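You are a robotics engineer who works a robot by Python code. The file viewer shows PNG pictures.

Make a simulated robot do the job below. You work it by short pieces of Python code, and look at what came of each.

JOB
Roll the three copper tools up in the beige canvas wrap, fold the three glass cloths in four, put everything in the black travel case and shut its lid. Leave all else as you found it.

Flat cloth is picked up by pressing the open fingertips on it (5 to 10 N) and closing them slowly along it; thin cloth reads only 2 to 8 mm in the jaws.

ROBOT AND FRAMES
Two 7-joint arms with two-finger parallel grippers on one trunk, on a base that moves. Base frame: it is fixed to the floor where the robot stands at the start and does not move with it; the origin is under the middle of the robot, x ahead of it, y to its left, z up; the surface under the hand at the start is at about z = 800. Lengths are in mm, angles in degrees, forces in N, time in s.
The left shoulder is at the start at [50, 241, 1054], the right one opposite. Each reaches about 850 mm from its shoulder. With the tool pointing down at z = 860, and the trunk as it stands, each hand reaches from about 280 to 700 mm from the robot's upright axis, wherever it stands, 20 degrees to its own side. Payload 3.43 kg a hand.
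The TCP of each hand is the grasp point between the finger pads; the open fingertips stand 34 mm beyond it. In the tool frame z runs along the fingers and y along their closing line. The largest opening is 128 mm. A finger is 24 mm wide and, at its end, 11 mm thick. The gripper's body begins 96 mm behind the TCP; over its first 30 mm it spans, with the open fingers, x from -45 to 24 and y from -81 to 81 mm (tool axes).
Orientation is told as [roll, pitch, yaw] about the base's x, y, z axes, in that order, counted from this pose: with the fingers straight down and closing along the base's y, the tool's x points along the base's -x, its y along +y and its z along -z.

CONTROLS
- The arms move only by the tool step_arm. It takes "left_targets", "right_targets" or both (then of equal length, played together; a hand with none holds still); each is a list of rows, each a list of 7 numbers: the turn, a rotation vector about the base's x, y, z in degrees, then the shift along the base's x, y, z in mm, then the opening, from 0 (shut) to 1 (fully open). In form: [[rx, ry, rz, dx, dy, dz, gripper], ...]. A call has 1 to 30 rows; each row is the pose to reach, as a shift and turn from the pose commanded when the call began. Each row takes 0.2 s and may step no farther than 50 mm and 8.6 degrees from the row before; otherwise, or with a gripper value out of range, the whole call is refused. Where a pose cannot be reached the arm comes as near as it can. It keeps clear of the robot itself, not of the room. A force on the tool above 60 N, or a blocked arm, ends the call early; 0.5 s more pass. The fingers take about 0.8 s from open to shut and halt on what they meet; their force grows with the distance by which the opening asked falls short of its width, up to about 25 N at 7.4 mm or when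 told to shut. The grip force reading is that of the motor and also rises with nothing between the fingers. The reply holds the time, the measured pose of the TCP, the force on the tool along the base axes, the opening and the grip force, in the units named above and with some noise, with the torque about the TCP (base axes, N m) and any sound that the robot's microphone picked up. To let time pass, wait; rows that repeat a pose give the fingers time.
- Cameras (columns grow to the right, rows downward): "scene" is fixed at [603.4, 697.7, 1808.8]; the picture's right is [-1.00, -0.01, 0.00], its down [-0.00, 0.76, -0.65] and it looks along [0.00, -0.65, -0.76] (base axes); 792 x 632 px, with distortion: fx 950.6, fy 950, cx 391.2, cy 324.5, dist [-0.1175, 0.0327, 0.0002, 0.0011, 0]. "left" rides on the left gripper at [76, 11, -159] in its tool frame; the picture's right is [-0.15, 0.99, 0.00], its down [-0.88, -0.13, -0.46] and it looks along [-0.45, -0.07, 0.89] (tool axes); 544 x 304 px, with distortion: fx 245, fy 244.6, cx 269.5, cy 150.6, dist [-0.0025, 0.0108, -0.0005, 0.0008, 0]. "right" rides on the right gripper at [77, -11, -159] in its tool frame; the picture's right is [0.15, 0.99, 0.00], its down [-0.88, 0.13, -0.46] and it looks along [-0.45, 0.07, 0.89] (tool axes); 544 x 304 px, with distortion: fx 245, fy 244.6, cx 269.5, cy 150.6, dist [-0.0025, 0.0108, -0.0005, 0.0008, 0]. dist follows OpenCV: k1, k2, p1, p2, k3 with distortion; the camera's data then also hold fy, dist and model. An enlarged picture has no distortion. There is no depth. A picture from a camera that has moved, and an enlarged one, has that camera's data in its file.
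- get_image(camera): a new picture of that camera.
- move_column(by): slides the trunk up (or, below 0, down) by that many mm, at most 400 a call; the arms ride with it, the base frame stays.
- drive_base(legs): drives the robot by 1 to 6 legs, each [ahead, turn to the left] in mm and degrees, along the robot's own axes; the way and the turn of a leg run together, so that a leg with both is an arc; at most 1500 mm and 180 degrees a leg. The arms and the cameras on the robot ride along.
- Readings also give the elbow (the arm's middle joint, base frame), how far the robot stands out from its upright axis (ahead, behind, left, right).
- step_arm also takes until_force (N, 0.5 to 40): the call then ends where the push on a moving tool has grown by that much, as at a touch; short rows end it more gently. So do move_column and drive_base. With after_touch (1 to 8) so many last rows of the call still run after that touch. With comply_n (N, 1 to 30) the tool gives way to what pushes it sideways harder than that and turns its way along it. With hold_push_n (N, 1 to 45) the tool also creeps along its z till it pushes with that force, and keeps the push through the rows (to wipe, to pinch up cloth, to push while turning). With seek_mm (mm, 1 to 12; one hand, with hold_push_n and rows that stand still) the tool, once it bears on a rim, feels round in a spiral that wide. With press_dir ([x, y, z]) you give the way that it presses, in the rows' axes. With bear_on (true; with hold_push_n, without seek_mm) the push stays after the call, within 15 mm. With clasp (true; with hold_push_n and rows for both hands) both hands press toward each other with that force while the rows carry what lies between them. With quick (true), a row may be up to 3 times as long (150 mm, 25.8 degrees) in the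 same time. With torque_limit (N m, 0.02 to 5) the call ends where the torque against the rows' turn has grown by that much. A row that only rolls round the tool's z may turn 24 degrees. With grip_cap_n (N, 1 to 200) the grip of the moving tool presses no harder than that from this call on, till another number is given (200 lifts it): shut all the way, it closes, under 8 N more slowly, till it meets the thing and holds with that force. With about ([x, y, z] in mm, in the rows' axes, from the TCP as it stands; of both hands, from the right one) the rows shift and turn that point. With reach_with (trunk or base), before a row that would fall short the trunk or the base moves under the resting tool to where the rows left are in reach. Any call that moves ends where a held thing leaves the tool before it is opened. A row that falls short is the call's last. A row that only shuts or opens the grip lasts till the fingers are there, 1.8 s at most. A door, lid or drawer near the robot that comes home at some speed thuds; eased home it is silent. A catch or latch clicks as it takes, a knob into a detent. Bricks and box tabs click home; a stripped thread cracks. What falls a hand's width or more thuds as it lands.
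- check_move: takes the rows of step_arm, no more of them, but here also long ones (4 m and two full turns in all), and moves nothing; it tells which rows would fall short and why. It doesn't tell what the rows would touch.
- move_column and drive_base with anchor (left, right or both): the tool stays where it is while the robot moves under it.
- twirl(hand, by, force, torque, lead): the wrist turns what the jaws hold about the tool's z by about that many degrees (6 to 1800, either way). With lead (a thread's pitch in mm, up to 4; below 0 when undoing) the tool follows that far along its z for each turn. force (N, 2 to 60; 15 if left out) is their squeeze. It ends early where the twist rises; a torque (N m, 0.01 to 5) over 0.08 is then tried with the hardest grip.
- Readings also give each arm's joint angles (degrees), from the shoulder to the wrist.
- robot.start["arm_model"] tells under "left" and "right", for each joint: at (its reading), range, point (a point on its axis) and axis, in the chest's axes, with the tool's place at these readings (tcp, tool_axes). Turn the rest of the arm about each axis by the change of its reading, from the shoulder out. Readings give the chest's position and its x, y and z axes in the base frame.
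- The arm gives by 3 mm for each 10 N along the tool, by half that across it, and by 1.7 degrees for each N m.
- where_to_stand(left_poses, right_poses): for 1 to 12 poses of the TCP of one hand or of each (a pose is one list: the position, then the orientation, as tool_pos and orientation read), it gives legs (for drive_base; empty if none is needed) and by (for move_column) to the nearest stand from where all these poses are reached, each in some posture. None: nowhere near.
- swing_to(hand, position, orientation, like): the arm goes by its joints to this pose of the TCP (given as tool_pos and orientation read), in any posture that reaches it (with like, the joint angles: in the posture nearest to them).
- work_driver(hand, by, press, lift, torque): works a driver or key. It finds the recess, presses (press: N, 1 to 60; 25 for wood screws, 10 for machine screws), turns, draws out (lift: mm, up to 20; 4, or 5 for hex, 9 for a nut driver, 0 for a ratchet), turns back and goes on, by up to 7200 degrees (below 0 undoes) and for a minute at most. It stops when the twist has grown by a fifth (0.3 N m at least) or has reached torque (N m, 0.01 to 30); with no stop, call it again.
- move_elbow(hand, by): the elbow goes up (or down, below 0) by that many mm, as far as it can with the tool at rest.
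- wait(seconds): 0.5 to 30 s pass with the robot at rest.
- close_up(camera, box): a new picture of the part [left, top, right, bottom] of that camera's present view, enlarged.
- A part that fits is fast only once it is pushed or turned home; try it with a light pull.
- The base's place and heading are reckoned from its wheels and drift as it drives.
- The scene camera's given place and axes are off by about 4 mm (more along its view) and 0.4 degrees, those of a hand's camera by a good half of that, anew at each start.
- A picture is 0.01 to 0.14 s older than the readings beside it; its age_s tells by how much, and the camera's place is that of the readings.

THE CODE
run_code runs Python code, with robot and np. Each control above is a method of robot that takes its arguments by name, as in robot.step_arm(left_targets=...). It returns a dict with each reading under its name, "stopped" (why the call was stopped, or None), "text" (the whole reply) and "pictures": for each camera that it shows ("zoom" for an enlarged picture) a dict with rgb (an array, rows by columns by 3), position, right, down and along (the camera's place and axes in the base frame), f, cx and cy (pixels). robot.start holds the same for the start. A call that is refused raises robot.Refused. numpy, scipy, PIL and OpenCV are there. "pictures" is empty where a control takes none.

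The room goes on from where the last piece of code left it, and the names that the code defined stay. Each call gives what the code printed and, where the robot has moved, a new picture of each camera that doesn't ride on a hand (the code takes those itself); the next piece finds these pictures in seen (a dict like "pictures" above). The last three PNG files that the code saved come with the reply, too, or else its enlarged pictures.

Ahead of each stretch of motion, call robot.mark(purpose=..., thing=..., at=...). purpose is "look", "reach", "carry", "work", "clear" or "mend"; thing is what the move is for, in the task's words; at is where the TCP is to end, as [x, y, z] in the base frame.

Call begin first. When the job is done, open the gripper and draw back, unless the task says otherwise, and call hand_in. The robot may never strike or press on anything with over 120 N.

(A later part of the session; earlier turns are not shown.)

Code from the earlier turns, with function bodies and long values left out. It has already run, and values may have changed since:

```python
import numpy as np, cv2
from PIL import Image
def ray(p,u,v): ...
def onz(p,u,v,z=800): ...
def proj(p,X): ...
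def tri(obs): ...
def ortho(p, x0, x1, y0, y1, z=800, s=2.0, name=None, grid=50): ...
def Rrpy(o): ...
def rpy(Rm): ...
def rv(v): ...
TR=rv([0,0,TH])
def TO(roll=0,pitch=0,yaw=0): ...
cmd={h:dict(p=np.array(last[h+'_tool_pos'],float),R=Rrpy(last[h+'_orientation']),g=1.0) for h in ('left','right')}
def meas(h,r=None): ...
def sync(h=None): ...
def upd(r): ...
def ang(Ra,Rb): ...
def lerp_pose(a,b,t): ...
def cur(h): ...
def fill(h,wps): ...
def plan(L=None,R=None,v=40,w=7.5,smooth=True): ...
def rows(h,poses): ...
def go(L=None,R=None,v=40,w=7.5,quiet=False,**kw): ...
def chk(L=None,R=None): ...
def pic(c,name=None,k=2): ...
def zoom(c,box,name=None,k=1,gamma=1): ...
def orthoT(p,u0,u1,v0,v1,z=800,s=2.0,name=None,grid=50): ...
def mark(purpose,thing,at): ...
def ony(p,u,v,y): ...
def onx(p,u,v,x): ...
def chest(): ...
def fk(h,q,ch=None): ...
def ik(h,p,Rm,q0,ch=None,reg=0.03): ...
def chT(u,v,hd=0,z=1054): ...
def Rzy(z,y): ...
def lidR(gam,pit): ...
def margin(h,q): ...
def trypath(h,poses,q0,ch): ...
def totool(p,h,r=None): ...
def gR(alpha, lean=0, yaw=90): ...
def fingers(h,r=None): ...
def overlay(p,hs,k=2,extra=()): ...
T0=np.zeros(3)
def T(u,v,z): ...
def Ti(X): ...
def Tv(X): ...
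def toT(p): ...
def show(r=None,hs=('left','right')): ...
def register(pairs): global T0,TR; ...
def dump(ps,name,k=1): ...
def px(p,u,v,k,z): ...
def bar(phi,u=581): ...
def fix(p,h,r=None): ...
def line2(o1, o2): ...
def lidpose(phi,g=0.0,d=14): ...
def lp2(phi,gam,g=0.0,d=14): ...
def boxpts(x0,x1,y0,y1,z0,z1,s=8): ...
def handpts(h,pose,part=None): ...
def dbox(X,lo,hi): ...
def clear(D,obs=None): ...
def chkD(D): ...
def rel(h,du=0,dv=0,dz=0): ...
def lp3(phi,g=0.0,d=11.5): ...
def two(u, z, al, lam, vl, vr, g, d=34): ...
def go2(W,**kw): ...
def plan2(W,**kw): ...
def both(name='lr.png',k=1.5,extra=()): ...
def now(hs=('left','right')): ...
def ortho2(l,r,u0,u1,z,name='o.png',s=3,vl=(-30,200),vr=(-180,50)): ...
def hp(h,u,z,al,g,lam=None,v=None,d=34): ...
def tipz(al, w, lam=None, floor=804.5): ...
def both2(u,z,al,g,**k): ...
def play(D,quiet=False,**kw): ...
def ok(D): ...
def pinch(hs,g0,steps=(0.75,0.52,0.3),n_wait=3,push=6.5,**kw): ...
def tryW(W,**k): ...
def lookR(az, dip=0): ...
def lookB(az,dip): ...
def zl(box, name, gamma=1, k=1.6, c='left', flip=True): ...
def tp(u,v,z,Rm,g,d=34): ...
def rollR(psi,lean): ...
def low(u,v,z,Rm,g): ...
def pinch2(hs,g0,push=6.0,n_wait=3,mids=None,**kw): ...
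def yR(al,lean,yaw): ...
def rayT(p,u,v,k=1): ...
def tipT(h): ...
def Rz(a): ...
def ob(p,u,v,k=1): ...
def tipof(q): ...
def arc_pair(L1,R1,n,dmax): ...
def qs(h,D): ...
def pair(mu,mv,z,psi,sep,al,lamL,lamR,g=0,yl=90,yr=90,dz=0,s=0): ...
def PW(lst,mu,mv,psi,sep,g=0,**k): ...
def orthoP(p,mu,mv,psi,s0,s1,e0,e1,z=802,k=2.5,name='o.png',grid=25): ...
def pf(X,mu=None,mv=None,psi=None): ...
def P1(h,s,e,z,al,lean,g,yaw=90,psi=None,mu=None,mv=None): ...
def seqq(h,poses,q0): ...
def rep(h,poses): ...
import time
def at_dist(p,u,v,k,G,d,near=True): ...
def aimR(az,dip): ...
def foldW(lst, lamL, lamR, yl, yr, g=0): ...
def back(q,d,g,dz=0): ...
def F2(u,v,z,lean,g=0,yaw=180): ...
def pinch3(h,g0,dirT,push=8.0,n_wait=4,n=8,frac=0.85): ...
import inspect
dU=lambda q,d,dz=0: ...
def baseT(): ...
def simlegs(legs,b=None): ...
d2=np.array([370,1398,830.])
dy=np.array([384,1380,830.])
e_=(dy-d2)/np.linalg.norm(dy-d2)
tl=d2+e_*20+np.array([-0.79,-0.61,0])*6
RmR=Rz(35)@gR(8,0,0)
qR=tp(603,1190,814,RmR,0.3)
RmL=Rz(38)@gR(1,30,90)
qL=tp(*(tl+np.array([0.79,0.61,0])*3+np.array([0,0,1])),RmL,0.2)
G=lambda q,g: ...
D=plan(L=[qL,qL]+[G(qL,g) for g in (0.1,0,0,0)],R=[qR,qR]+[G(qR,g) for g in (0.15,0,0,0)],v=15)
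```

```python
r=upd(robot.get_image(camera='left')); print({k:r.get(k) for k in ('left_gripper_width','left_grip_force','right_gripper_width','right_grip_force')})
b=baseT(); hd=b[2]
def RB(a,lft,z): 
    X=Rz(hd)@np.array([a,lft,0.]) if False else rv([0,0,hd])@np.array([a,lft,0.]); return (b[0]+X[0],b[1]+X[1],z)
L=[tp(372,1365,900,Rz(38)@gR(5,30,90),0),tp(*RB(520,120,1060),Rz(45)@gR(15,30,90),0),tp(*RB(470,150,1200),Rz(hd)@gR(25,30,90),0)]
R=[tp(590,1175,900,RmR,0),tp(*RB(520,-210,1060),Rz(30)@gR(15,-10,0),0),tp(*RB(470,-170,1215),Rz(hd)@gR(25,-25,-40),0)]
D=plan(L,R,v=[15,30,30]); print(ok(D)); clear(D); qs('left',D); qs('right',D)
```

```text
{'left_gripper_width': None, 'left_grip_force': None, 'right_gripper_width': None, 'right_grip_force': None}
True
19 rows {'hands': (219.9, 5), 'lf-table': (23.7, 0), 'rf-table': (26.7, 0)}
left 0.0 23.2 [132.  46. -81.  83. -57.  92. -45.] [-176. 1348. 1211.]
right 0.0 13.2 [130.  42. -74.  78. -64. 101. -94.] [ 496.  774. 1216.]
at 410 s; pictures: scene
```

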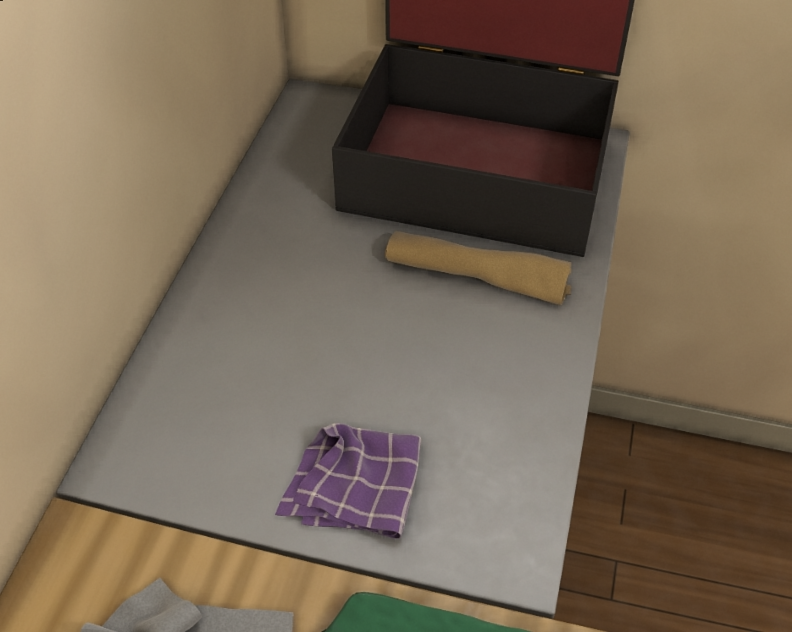

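```python
mark('carry','teal and pink glass cloths to the worktop',L[-1][0])
D1=plan(L[:1],R[:1],v=15); r=play(D1)
l,r_=both('a.png',k=2)
if r['left_gripper_width']>1 and r['right_gripper_width']>1:
    r=play(plan(L[1:],R[1:],v=30)); time.sleep(1)
    l,r_=both('lr.png',k=2)
    Image.fromarray(np.vstack([np.array(Image.open('a.png')),np.array(Image.open('lr.png'))])).save('lr.png')
```

```text
t 411.7 stopped: None
  left T [ 360.  1377.1  929.4] z [ 37. -35. -86.] y [-78. -61.  -8.] F [-0.8 -0.5 -0.6] w 2.9 gf 3.5 q [100, 22, -93, 56, -57, 79, -69] elb [ -11. 1366. 1102.]
  right T [ 586.6 1171.7  933.6] z [ 11.   8. -99.] y [-57.  82.  -0.] F [-0.3  1.5 -2.8] w 7.0 gf 15.0 q [106, 33, -95, 70, -85, 92, -130] elb [ 519.  858. 1125.]
   > stops so far: 1
t 415.6 stopped: None
  left T [ 193.3 1343.1 1226.3] z [ 62.  -6. -78.] y [-60. -68. -42.] F [2.  0.8 1.5] w 3.1 gf 3.5 q [133, 46, -83, 83, -57, 91, -46] elb [-178. 1347. 1213.]
  right T [ 456.6 1110.6 1243.4] z [ -6.  56. -82.] y [-22.  80.  56.] F [-1.9  1.3  0.7] w 7.1 gf 14.9 q [131, 42, -74, 78, -64, 101, -94] elb [ 495.  775. 1217.]
   > stops so far: 1
at 417 s; pictures: scene
```

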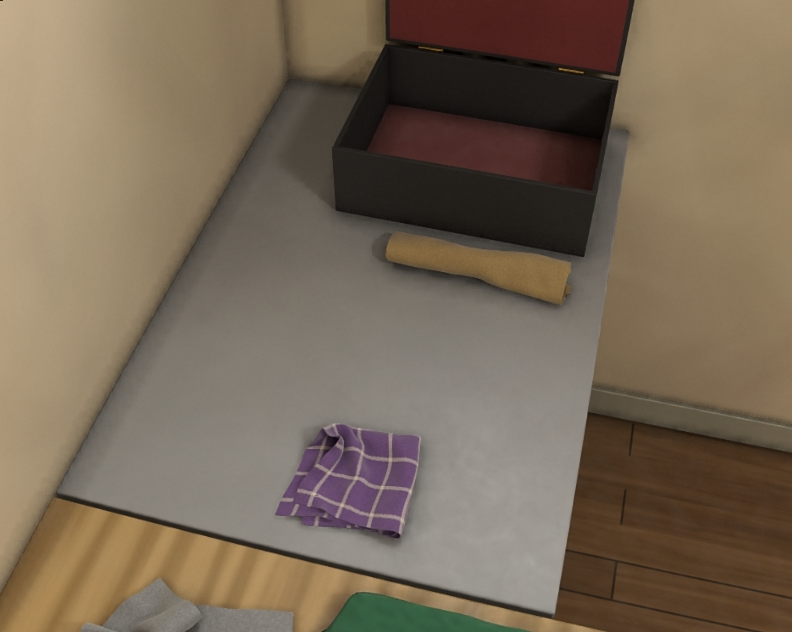

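View /workdir/runs/start0/lr.png

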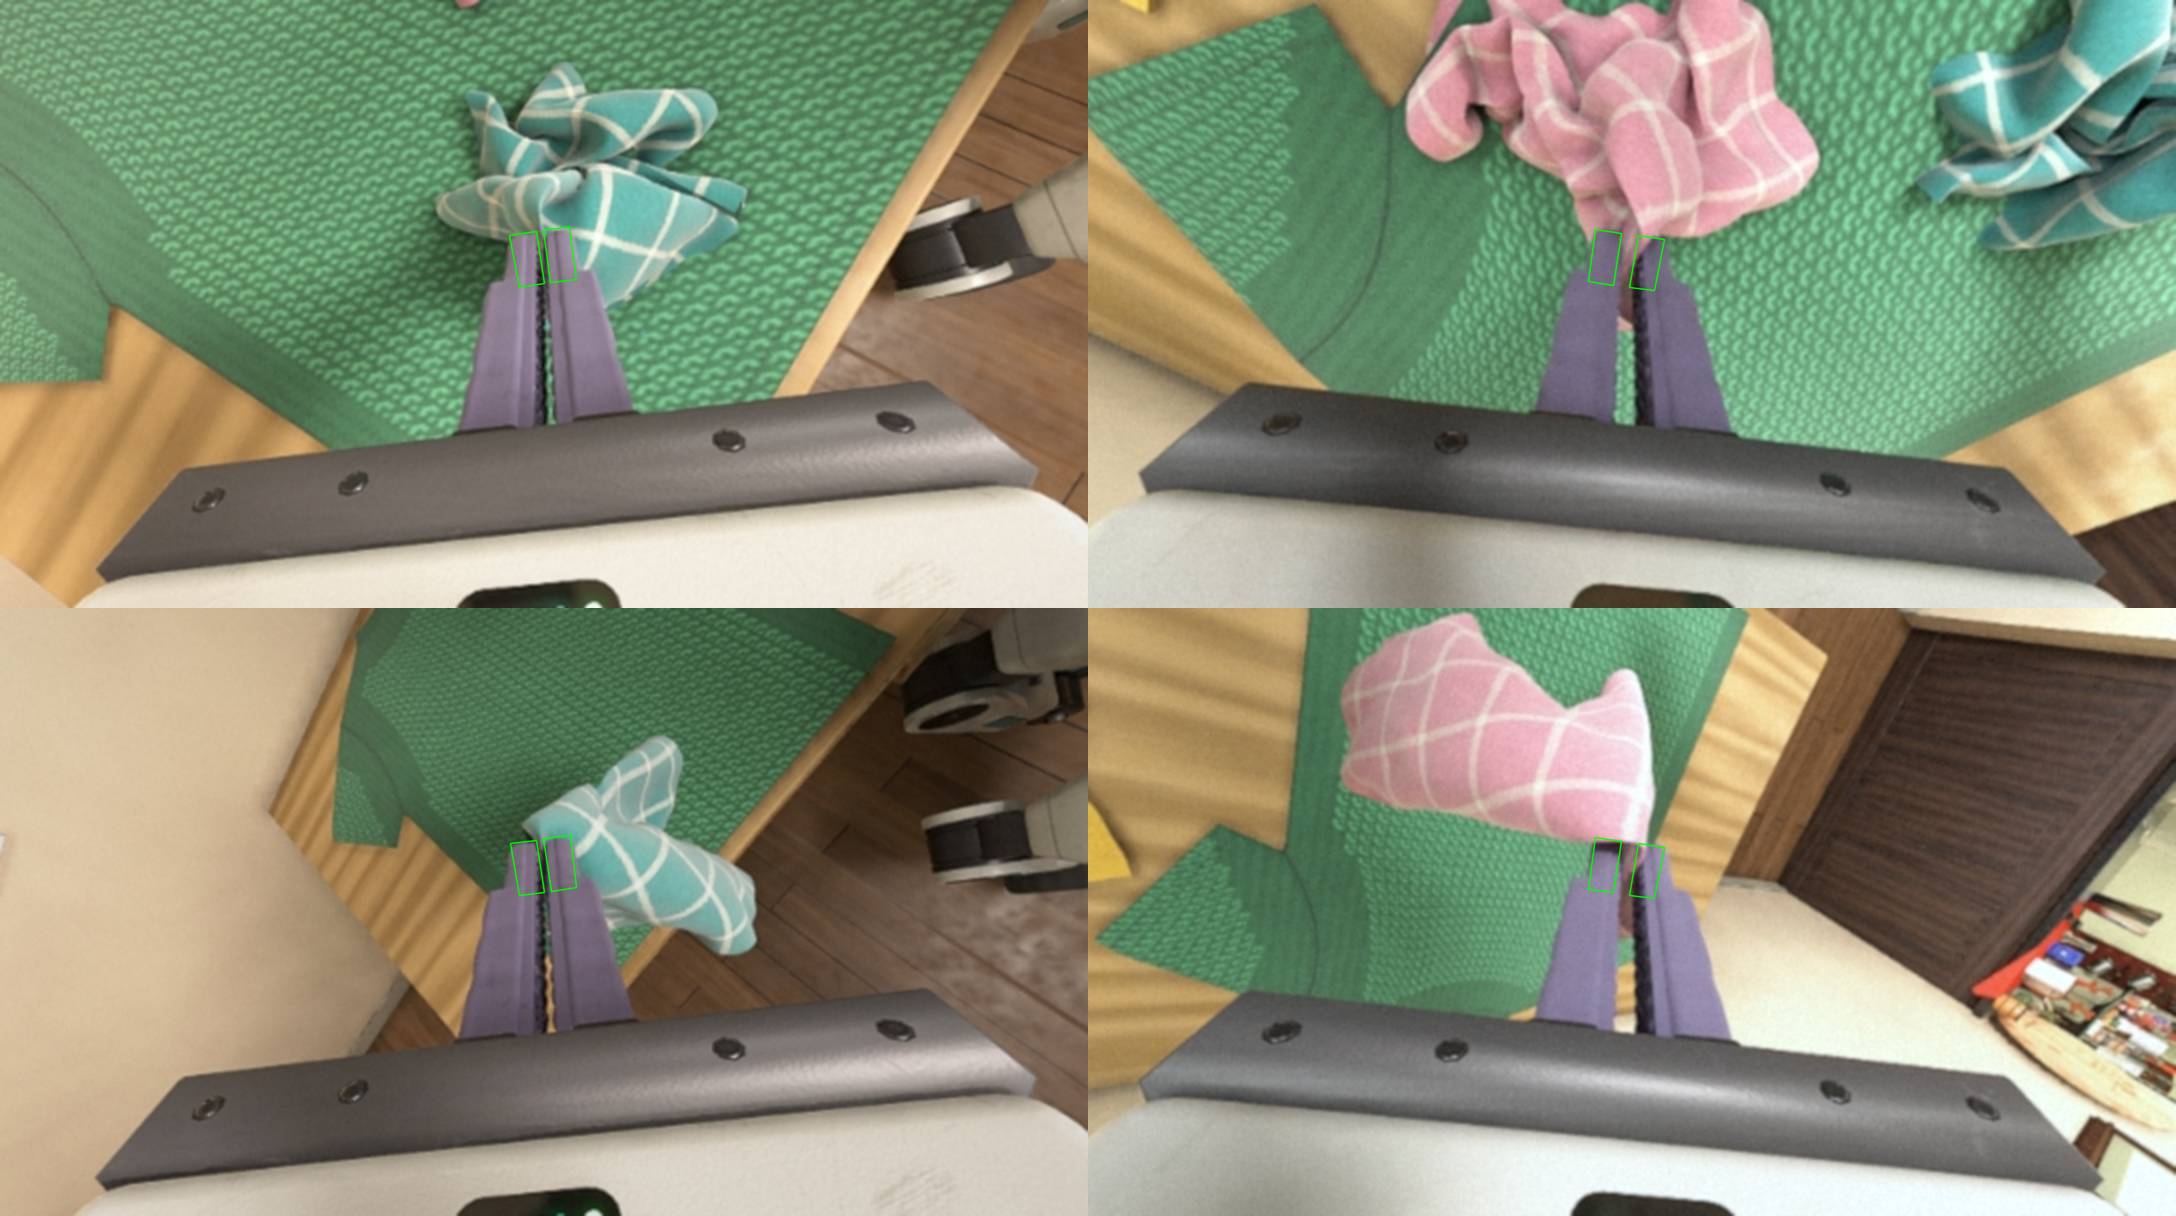

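```python
print(r['text']); print(cmd['left']['g'],cmd['right']['g']); print(rows('left',[cur('left')]))
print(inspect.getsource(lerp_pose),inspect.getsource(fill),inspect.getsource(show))
```

```text
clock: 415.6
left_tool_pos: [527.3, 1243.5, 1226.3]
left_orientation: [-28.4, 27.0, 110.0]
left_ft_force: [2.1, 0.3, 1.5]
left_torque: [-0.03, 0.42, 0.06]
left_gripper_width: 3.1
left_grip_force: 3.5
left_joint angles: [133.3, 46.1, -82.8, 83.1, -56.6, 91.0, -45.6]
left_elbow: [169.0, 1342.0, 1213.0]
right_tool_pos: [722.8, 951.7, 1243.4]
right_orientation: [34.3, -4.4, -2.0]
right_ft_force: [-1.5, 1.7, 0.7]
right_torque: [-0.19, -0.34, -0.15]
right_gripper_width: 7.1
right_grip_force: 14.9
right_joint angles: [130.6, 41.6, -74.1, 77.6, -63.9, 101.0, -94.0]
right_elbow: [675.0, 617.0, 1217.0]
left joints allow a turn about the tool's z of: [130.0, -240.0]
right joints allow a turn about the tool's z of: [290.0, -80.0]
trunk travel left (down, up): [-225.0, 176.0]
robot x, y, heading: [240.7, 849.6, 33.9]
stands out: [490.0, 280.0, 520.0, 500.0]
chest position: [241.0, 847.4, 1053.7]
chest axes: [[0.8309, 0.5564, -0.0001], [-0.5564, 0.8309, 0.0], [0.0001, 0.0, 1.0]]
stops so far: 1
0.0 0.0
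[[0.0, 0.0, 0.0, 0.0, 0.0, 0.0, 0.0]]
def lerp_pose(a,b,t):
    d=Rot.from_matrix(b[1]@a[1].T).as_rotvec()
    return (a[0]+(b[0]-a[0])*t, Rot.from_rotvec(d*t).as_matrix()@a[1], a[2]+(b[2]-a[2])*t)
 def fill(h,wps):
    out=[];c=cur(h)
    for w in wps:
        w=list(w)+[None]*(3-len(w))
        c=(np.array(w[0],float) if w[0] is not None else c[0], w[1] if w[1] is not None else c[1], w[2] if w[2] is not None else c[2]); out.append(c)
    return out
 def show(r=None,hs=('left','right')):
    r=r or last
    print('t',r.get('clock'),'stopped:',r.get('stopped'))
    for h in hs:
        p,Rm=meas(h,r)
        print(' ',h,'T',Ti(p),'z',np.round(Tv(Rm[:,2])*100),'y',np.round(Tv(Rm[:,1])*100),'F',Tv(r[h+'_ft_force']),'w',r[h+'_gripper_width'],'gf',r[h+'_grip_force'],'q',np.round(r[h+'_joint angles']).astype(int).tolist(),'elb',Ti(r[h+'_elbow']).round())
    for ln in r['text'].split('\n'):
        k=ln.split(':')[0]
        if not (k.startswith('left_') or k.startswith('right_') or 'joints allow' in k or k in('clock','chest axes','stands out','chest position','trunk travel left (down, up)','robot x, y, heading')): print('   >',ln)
at 417 s; pictures: none, as the robot has not moved
```

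```python
legs=[[-245,41],[-590,0],[-120,-55],[225,-34.6]]
print(baseT(),simlegs(legs))
mark('carry','teal and pink glass cloths to the worktop',T(560,45,1230))
r=upd(robot.drive_base(legs=legs)); sync(); print(r['stopped'],baseT()); show(r,('left','right'))
time.sleep(2)
l,r_=both('lr.png',k=2)
```

```text
[ 16.3 889.2  48.6] [[-69, 665, np.float64(89.6)], [-73, 75, np.float64(89.6)], [-127, -27, np.float64(34.6)], [85, 39, np.float64(0.0)]]
None [80.7 38.5 -0.9]
t 426.4 stopped: None
  left T [ 537.4  200.9 1226.7] z [ 36. -51. -78.] y [-91.   1. -43.] F [ 1.  -1.4 -1.4] w 3.1 gf 3.1 q [133, 46, -82, 83, -57, 91, -46] elb [ 299.  485. 1212.]
  right T [ 532.8 -150.1 1243. ] z [ 39.  41. -82.] y [46. 69. 56.] F [-0.3  2.5 -2.1] w 7.3 gf 15.8 q [130, 42, -74, 78, -64, 101, -94] elb [ 303. -398. 1217.]
   > stops so far: 1
at 429 s; pictures: scene
```

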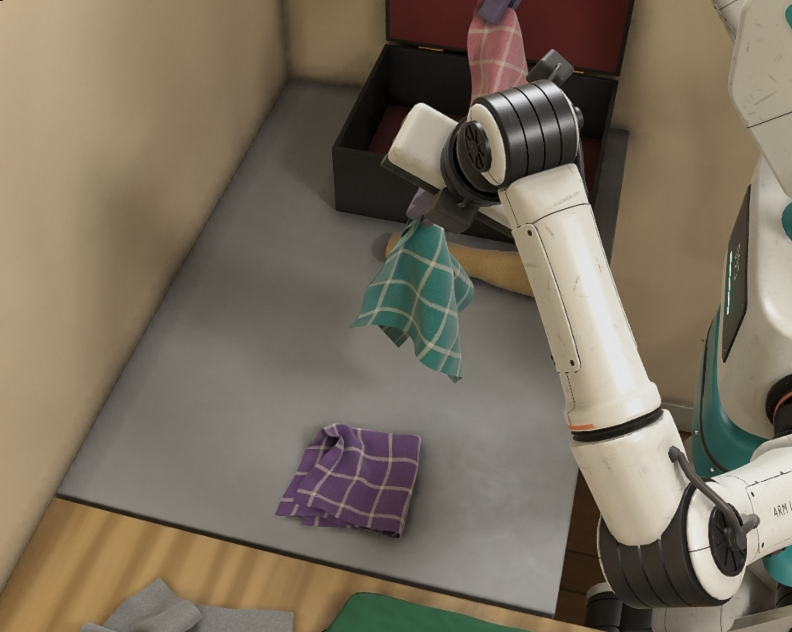

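View /workdir/runs/start0/lr.png

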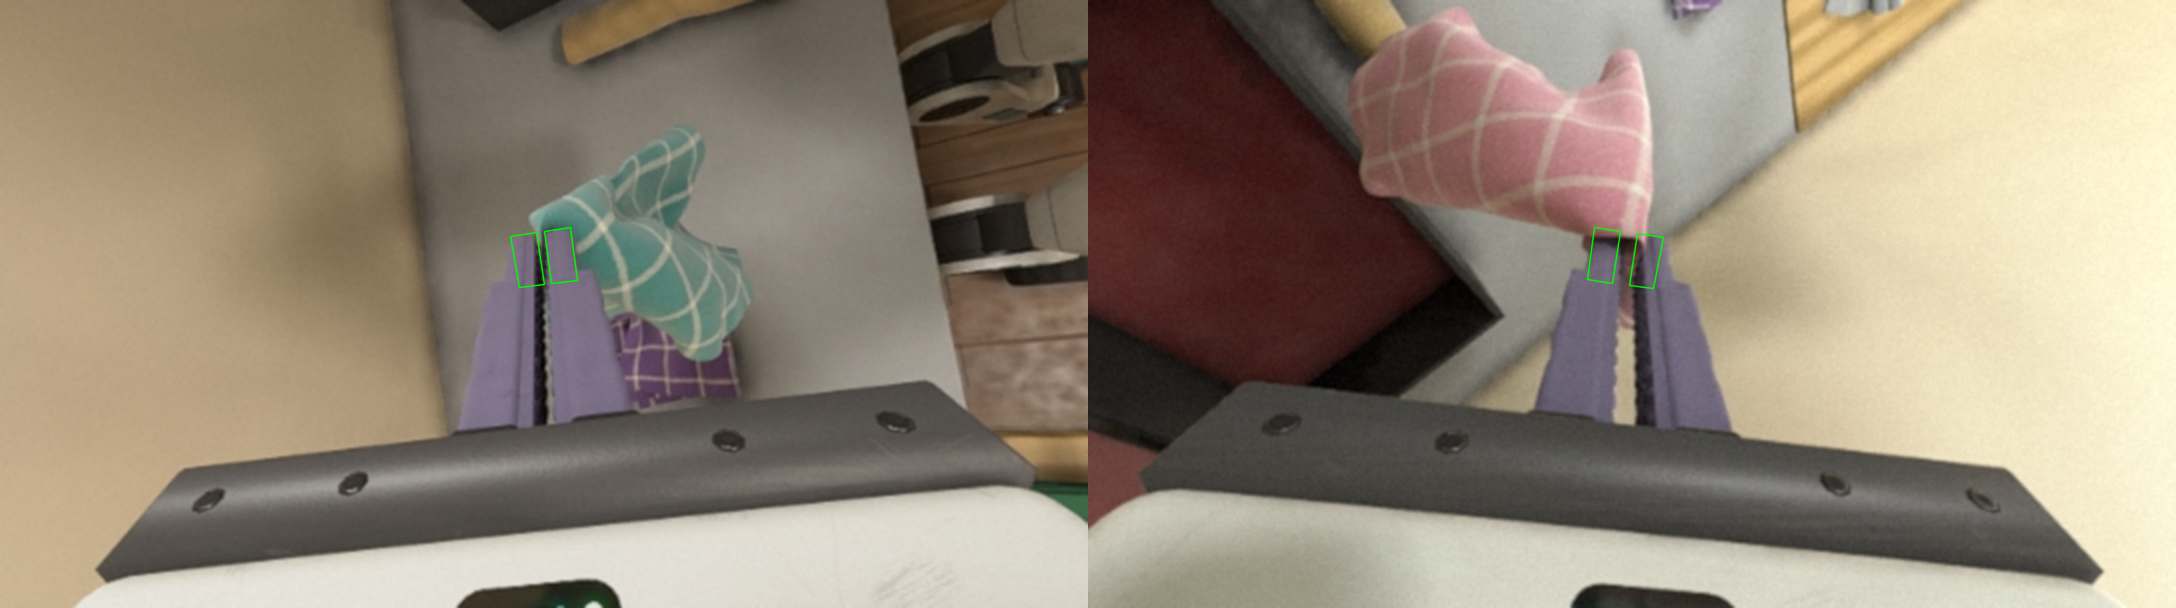

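```python
s=pic('scene')
orthoT(l,300,1000,-320,420,801,1.4,'/tmp/o1.png',50); orthoT(r_,300,1000,-320,420,801,1.4,'/tmp/o2.png',50); orthoT(s,300,1000,-320,420,801,1.4,'/tmp/o3.png',50)
dump([np.array(Image.open(f'/tmp/o{i}.png')) for i in (1,3)],'o.png')
dump([np.array(Image.open(f'/tmp/o{i}.png')) for i in (2,)],'a.png')
```

```text
at 432 s; pictures: o2.png, o3.png, a.png
```

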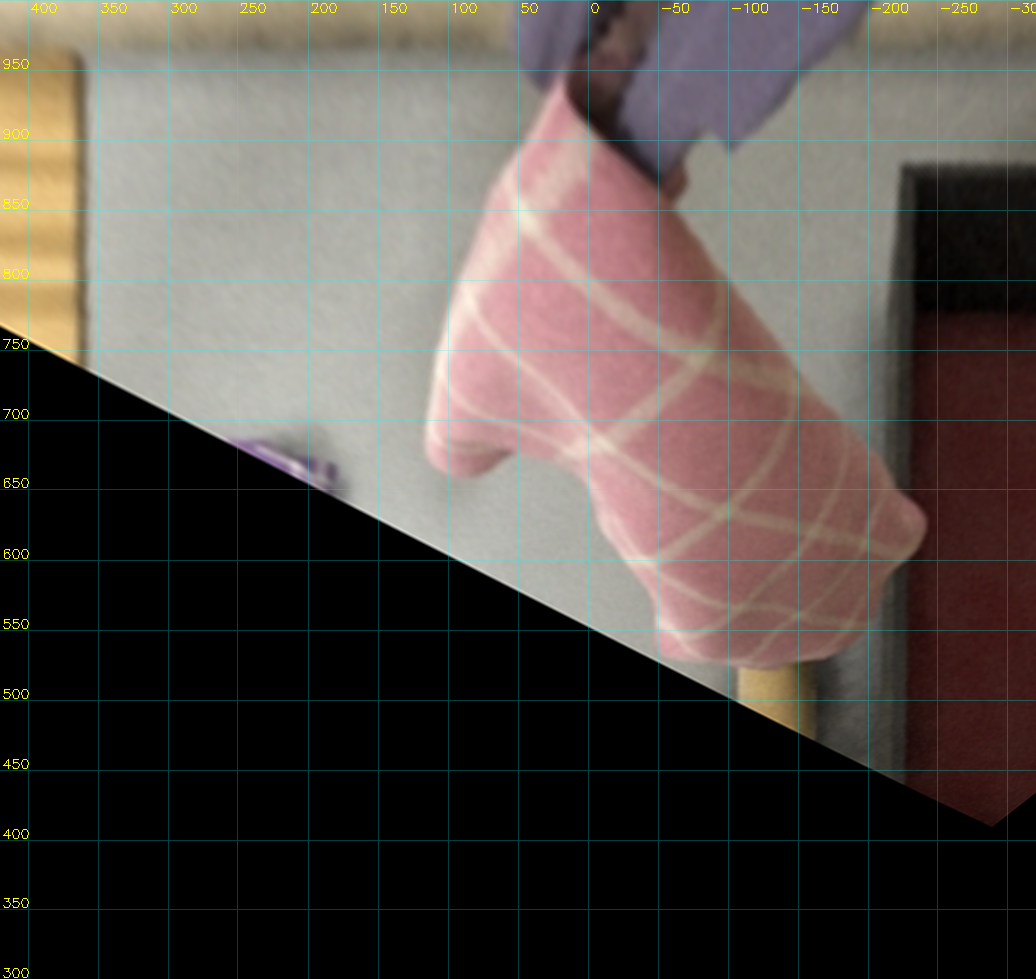

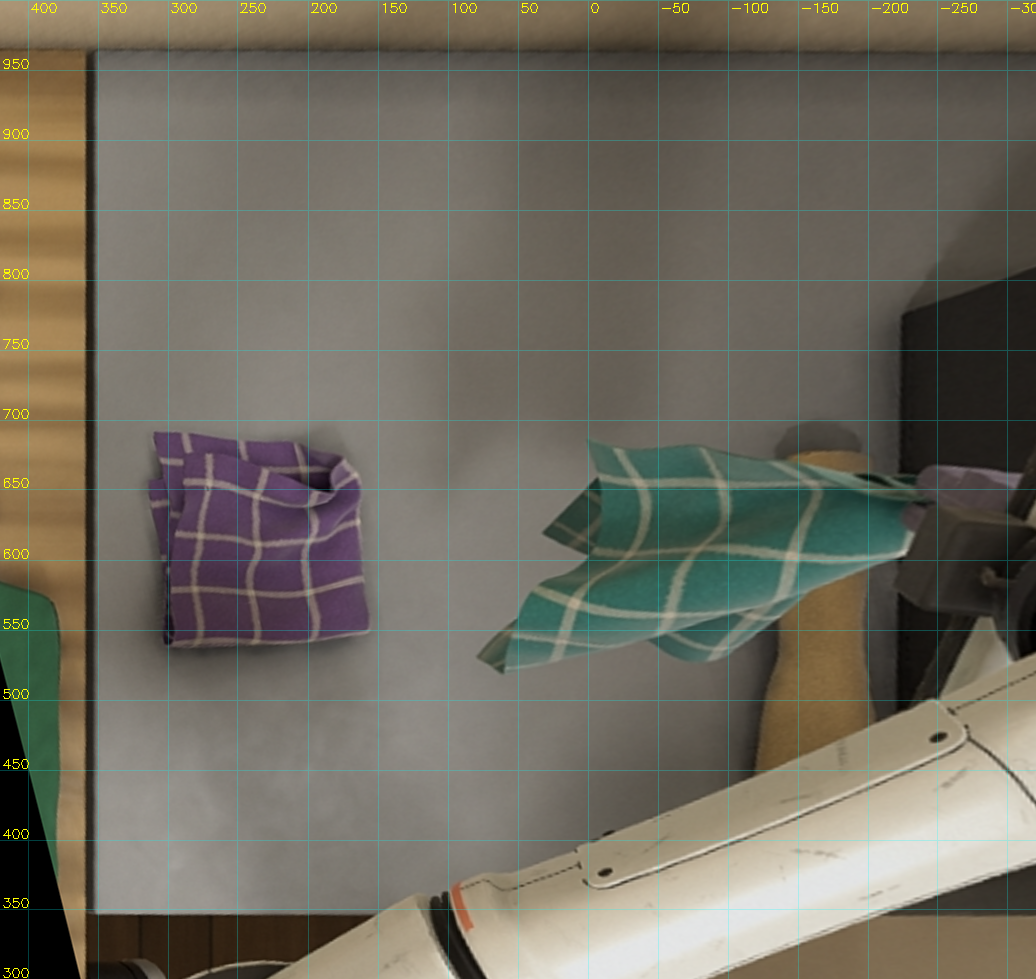

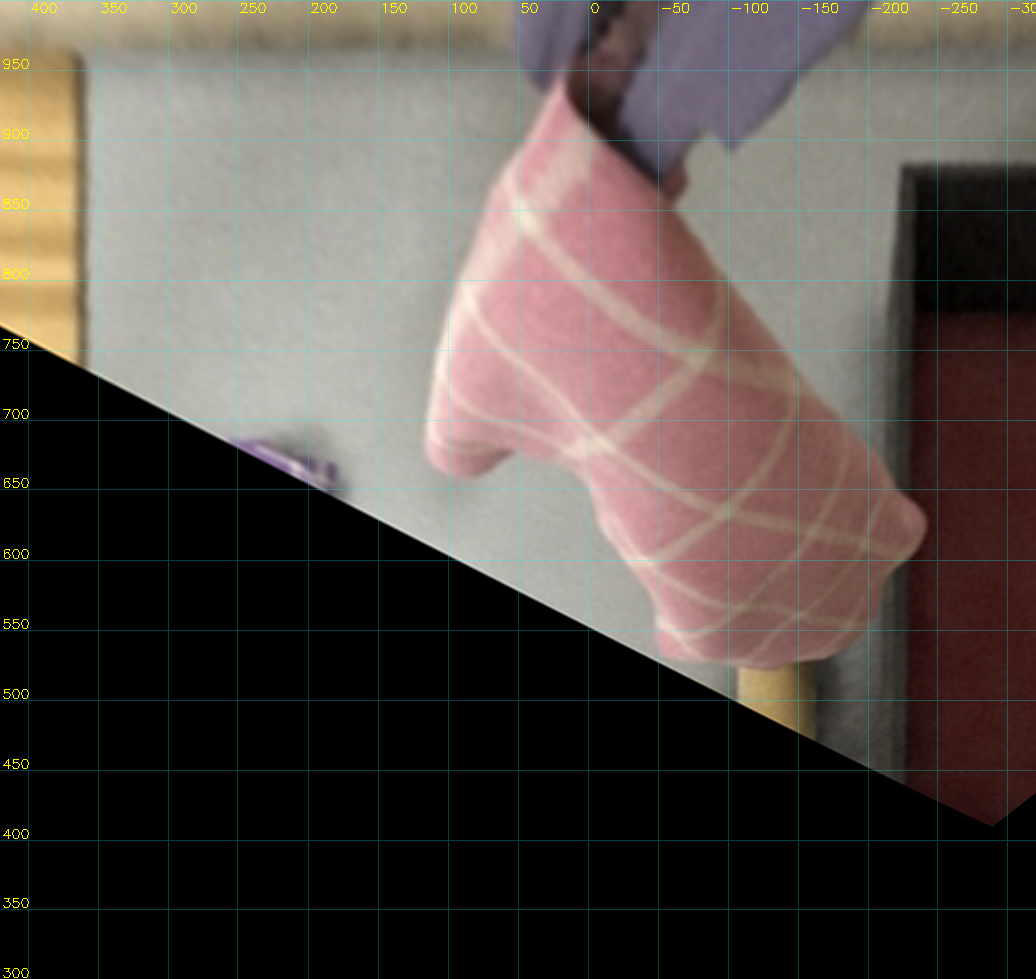

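View /workdir/runs/start0/o.png

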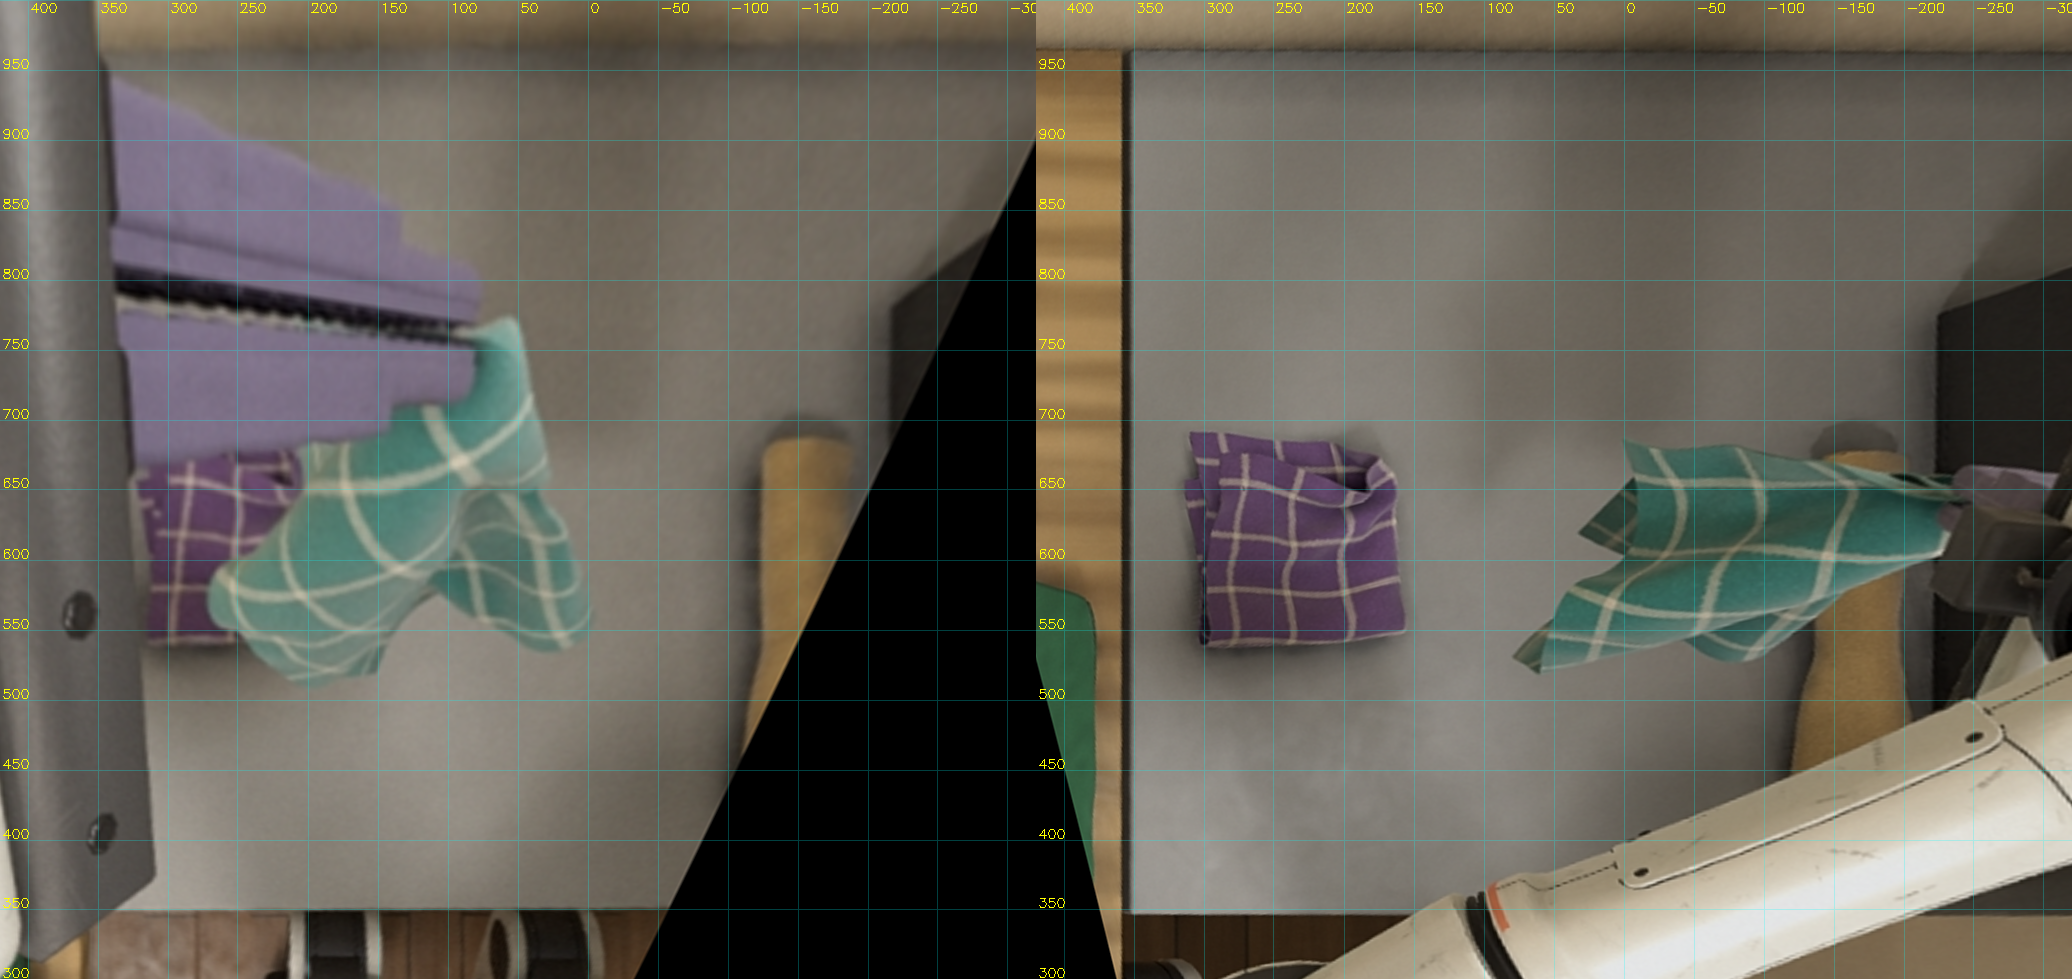

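```python
T0=T0+TR@np.array([4.,5,0]); print(baseT(),tipT('left'),tipT('right'))
zs=zoom('scene',[330,200,500,390],'z1.png',1.5)
for (u0,v0,u1,v1) in [(790,110,820,-110),(770,110,810,-110)]:
    R=[tp(u0,v0,1185,Rz(25)@gR(55,0,0),0),tp(u0+5,v0-25,1090,Rz(22)@gR(52,0,0),0),tp((u0+u1)/2,(v0+v1)/2,950,Rz(15)@gR(45,0,0),0),tp(u1,v1,845,Rz(8)@gR(35,0,0),0)]
    D=plan(R=R); print(ok(D)); clear(D); rep('right',R)
```

```text
[76.7 33.5 -0.9] [ 545.7  178.7 1200.1] [ 541.9 -141.  1215. ]
True
21 rows {'hands': (101.4, 11), 'rf-table': (38.1, 20), 'rb-case': (37.5, 20)}
   r [ 790.  110. 1185.] 0.0 12 [120, -6, -84, 34, -92, 63, -160] [ 385. -159. 1207.]
   r [ 795.   85. 1090.] 0.0 20 [113, 3, -90, 54, -99, 59, -146] [ 405. -211. 1176.]
   r [805.   0. 950.] 0.0 31 [104, 14, -98, 66, -105, 56, -136] [ 416. -269. 1127.]
   r [ 820. -110.  845.] 0.0 28 [96, 19, -100, 58, -101, 57, -144] [ 416. -297. 1082.]
True
22 rows {'hands': (91.4, 10), 'rf-table': (38.1, 21), 'rb-case': (37.5, 21)}
   r [ 770.  110. 1185.] 0.0 19 [120, -2, -85, 45, -94, 64, -153] [ 386. -184. 1212.]
   r [ 775.   85. 1090.] 0.0 26 [114, 6, -91, 61, -100, 61, -141] [ 402. -227. 1181.]
   r [790.  -0. 950.] 0.0 33 [105, 16, -98, 71, -107, 57, -132] [ 412. -280. 1130.]
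   r [ 810. -110.  845.] 0.0 30 [97, 21, -100, 62, -102, 57, -142] [ 413. -307. 1085.]
at 433 s; pictures: scene, z1.png
```

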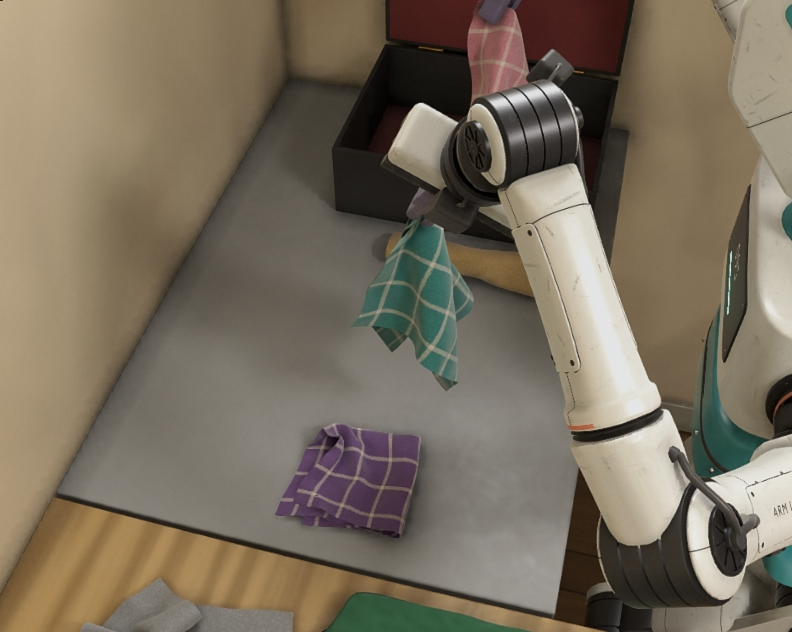

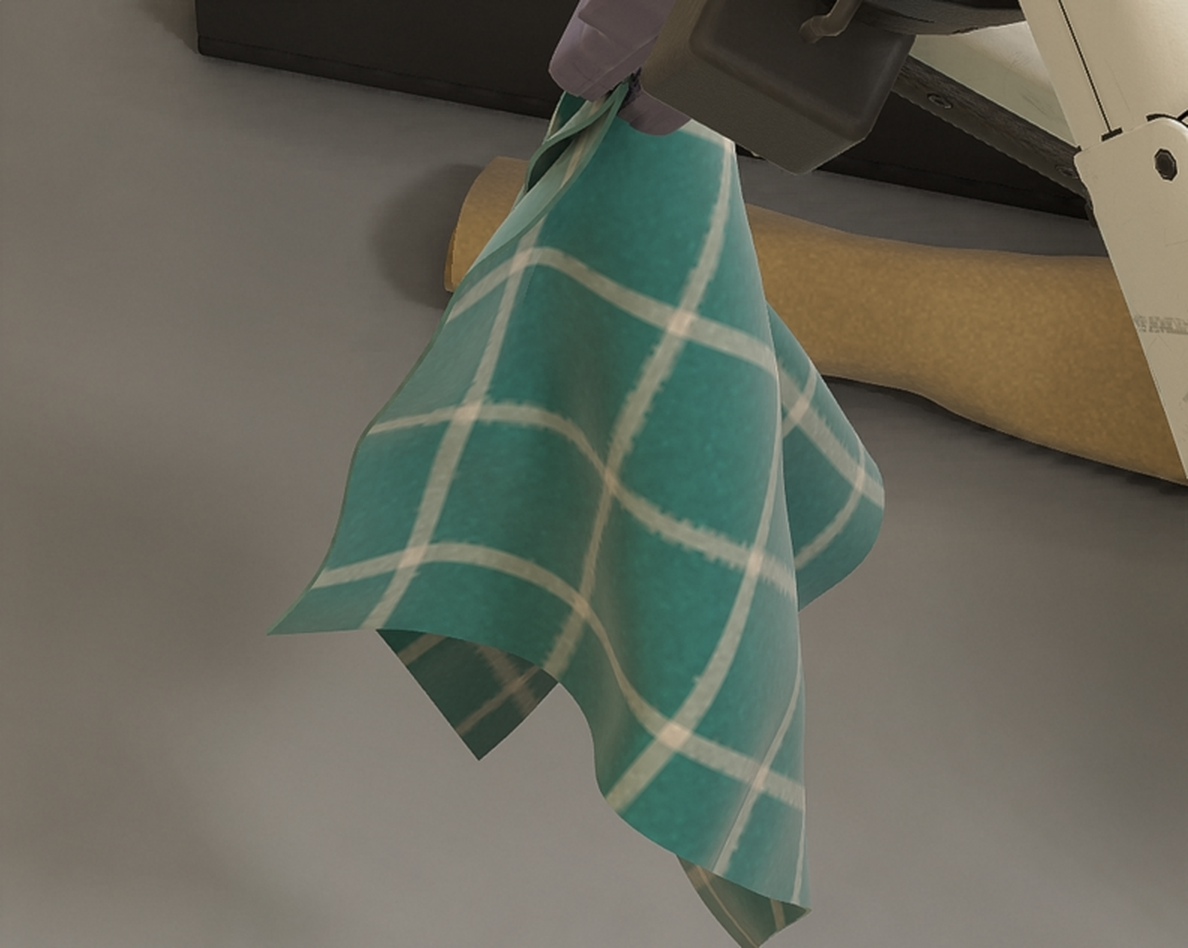

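```python
R=[tp(700,-30,1205,Rz(20)@gR(45,0,0),0),tp(785,90,1175,Rz(23)@gR(55,0,0),0),tp(792,70,1085,Rz(21)@gR(52,0,0),0),tp(805,-10,950,Rz(15)@gR(45,0,0),0),tp(818,-105,850,Rz(8)@gR(35,0,0),0)]
cl=cur('left'); sh=lambda q,du,dv,dz:(q[0]+TR@np.array([du,dv,dz],float),q[1],q[2])
L=[sh(cl,-10,30,0)]*5
D=plan(L,R,v=[35,30,30,28,28]); print(ok(D)); clear(D)
if ok(D):
    mark('carry','pink glass cloth, laid by at the back of the worktop',R[-1][0])
    r=play(D); time.sleep(1)
    l,r_=both('lr.png',k=2)
```

```text
True
29 rows {'hands': (138.5, 14), 'rf-table': (43.1, 28), 'rb-case': (44.2, 28)}
t 439.5 stopped: None
  left T [ 523.5  226.3 1227. ] z [ 36. -51. -78.] y [-91.   1. -43.] F [ 0.7 -1.9 -0.8] w 2.9 gf 3.9 q [133, 50, -81, 84, -56, 94, -48] elb [ 283.  496. 1203.]
  right T [ 798.3 -107.6  877.6] z [ 57.   8. -82.] y [-14.  99.  -0.] F [-1.1  4.3  0.1] w 7.0 gf 14.9 q [95, 19, -96, 59, -104, 59, -144] elb [ 416. -297. 1076.]
   > stops so far: 1
at 440 s; pictures: scene
```

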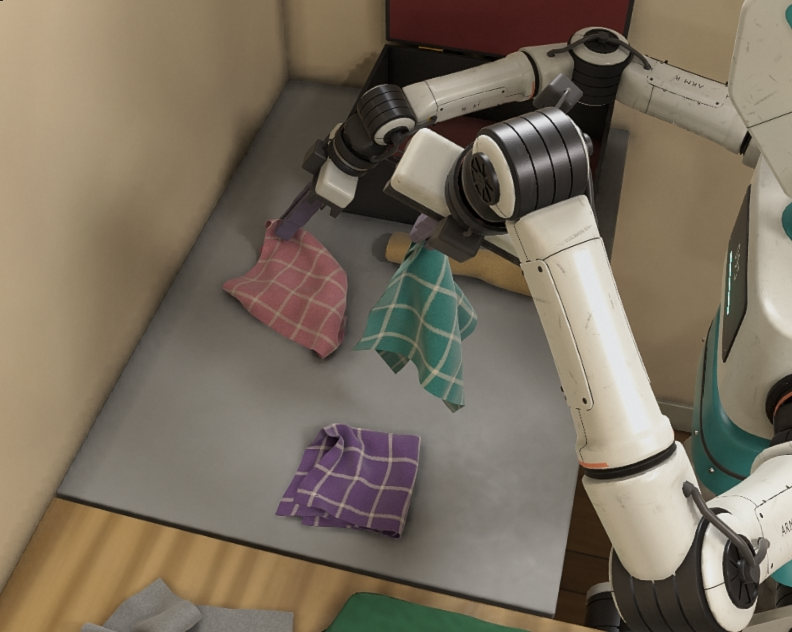

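View /workdir/runs/start0/lr.png

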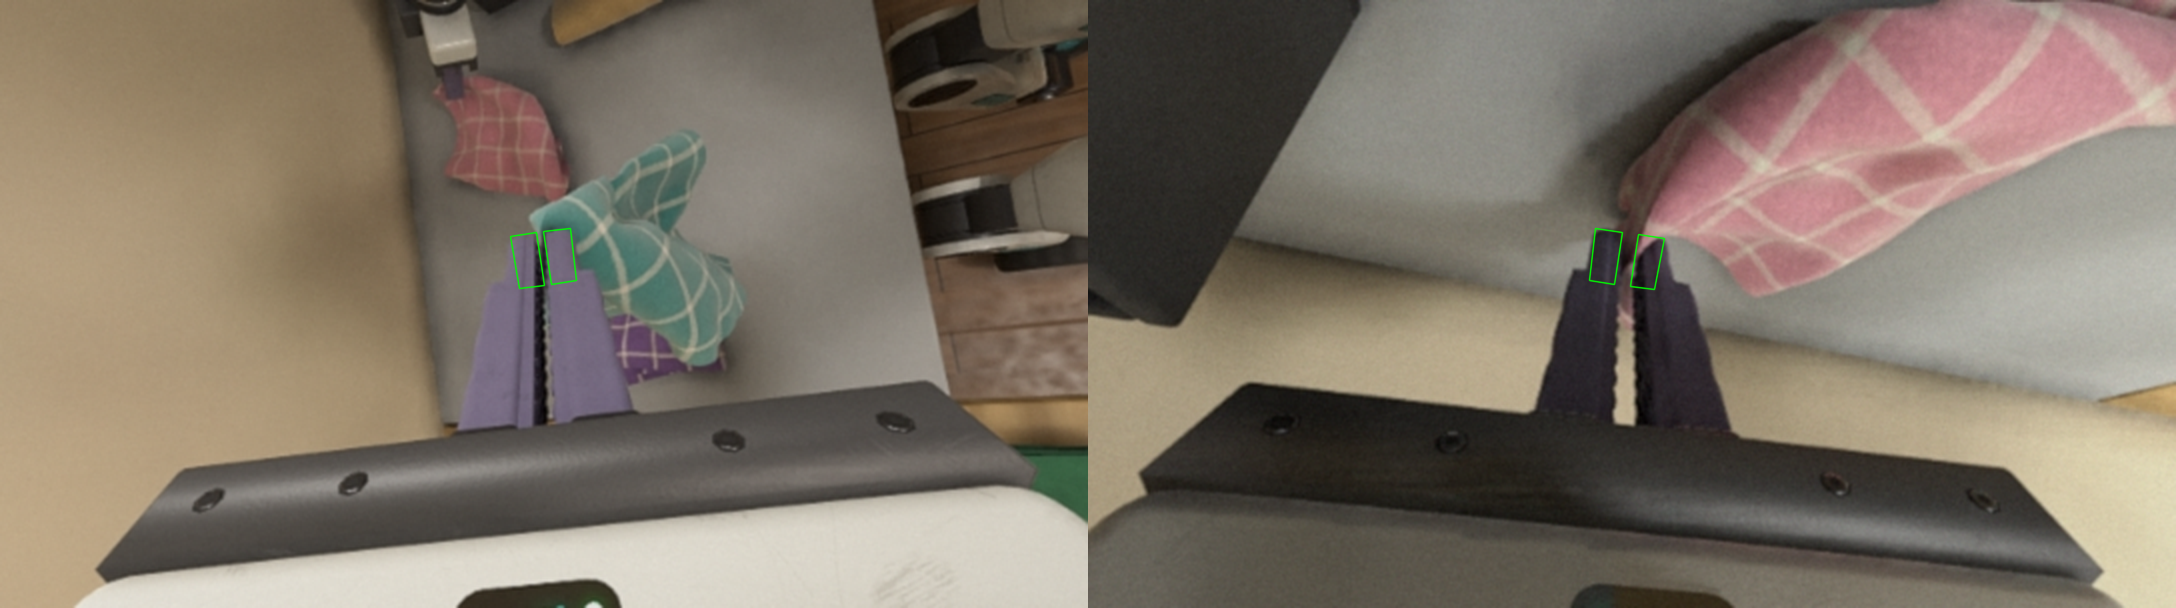

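```python
cr=cur('right')
q1=sh(cr,0,-8,-15)
R=[q1,G(q1,0.15),G(q1,0.28),back(q1,35,0.28,15),back(q1,80,0.28,70),tp(640,-60,1020,aimR(40,40),0.25),tp(570,20,1045,aimR(80,22),0.25)]
print(np.round(Tv(aimR(80,22)[:,0])*100),np.round(Tv(aimR(80,22)[:,2])*100))
D=plan(R=R,v=[15,30,30,25,35,40,40]); print(ok(D)); clear(D); rep('right',R)
zs=zoom('scene',[330,220,500,420],'z1.png',1.5)
```

```text
[ 7. 37. 93.] [ 16.  91. -37.]
True
36 rows {'hands': (223.8, 35), 'rf-table': (28.1, 1), 'rb-case': (31.9, 3)}
   r [ 818. -113.  835.] 0.0 28 [93, 20, -96, 59, -105, 58, -144] [ 416. -303. 1068.]
   r [ 818. -113.  835.] 0.0 28 [93, 20, -96, 59, -105, 58, -144] [ 416. -303. 1068.]
   r [ 818. -113.  835.] 0.0 28 [93, 20, -96, 59, -105, 58, -144] [ 416. -303. 1068.]
   r [ 798. -116.  879.] 0.0 29 [98, 24, -95, 67, -104, 62, -142] [ 407. -321. 1092.]
   r [ 773. -119.  971.] 0.0 29 [106, 26, -92, 70, -99, 72, -143] [ 394. -331. 1134.]
   r [ 640.  -60. 1020.] 0.0 35 [104, 50, -81, 109, -93, 59, 24] [ 325. -435. 1109.]
   r [ 570.   20. 1045.] 0.0 35 [82, 48, -62, 101, -57, 53, -34] [ 337. -430. 1031.]
at 440 s; pictures: scene, z1.png
```

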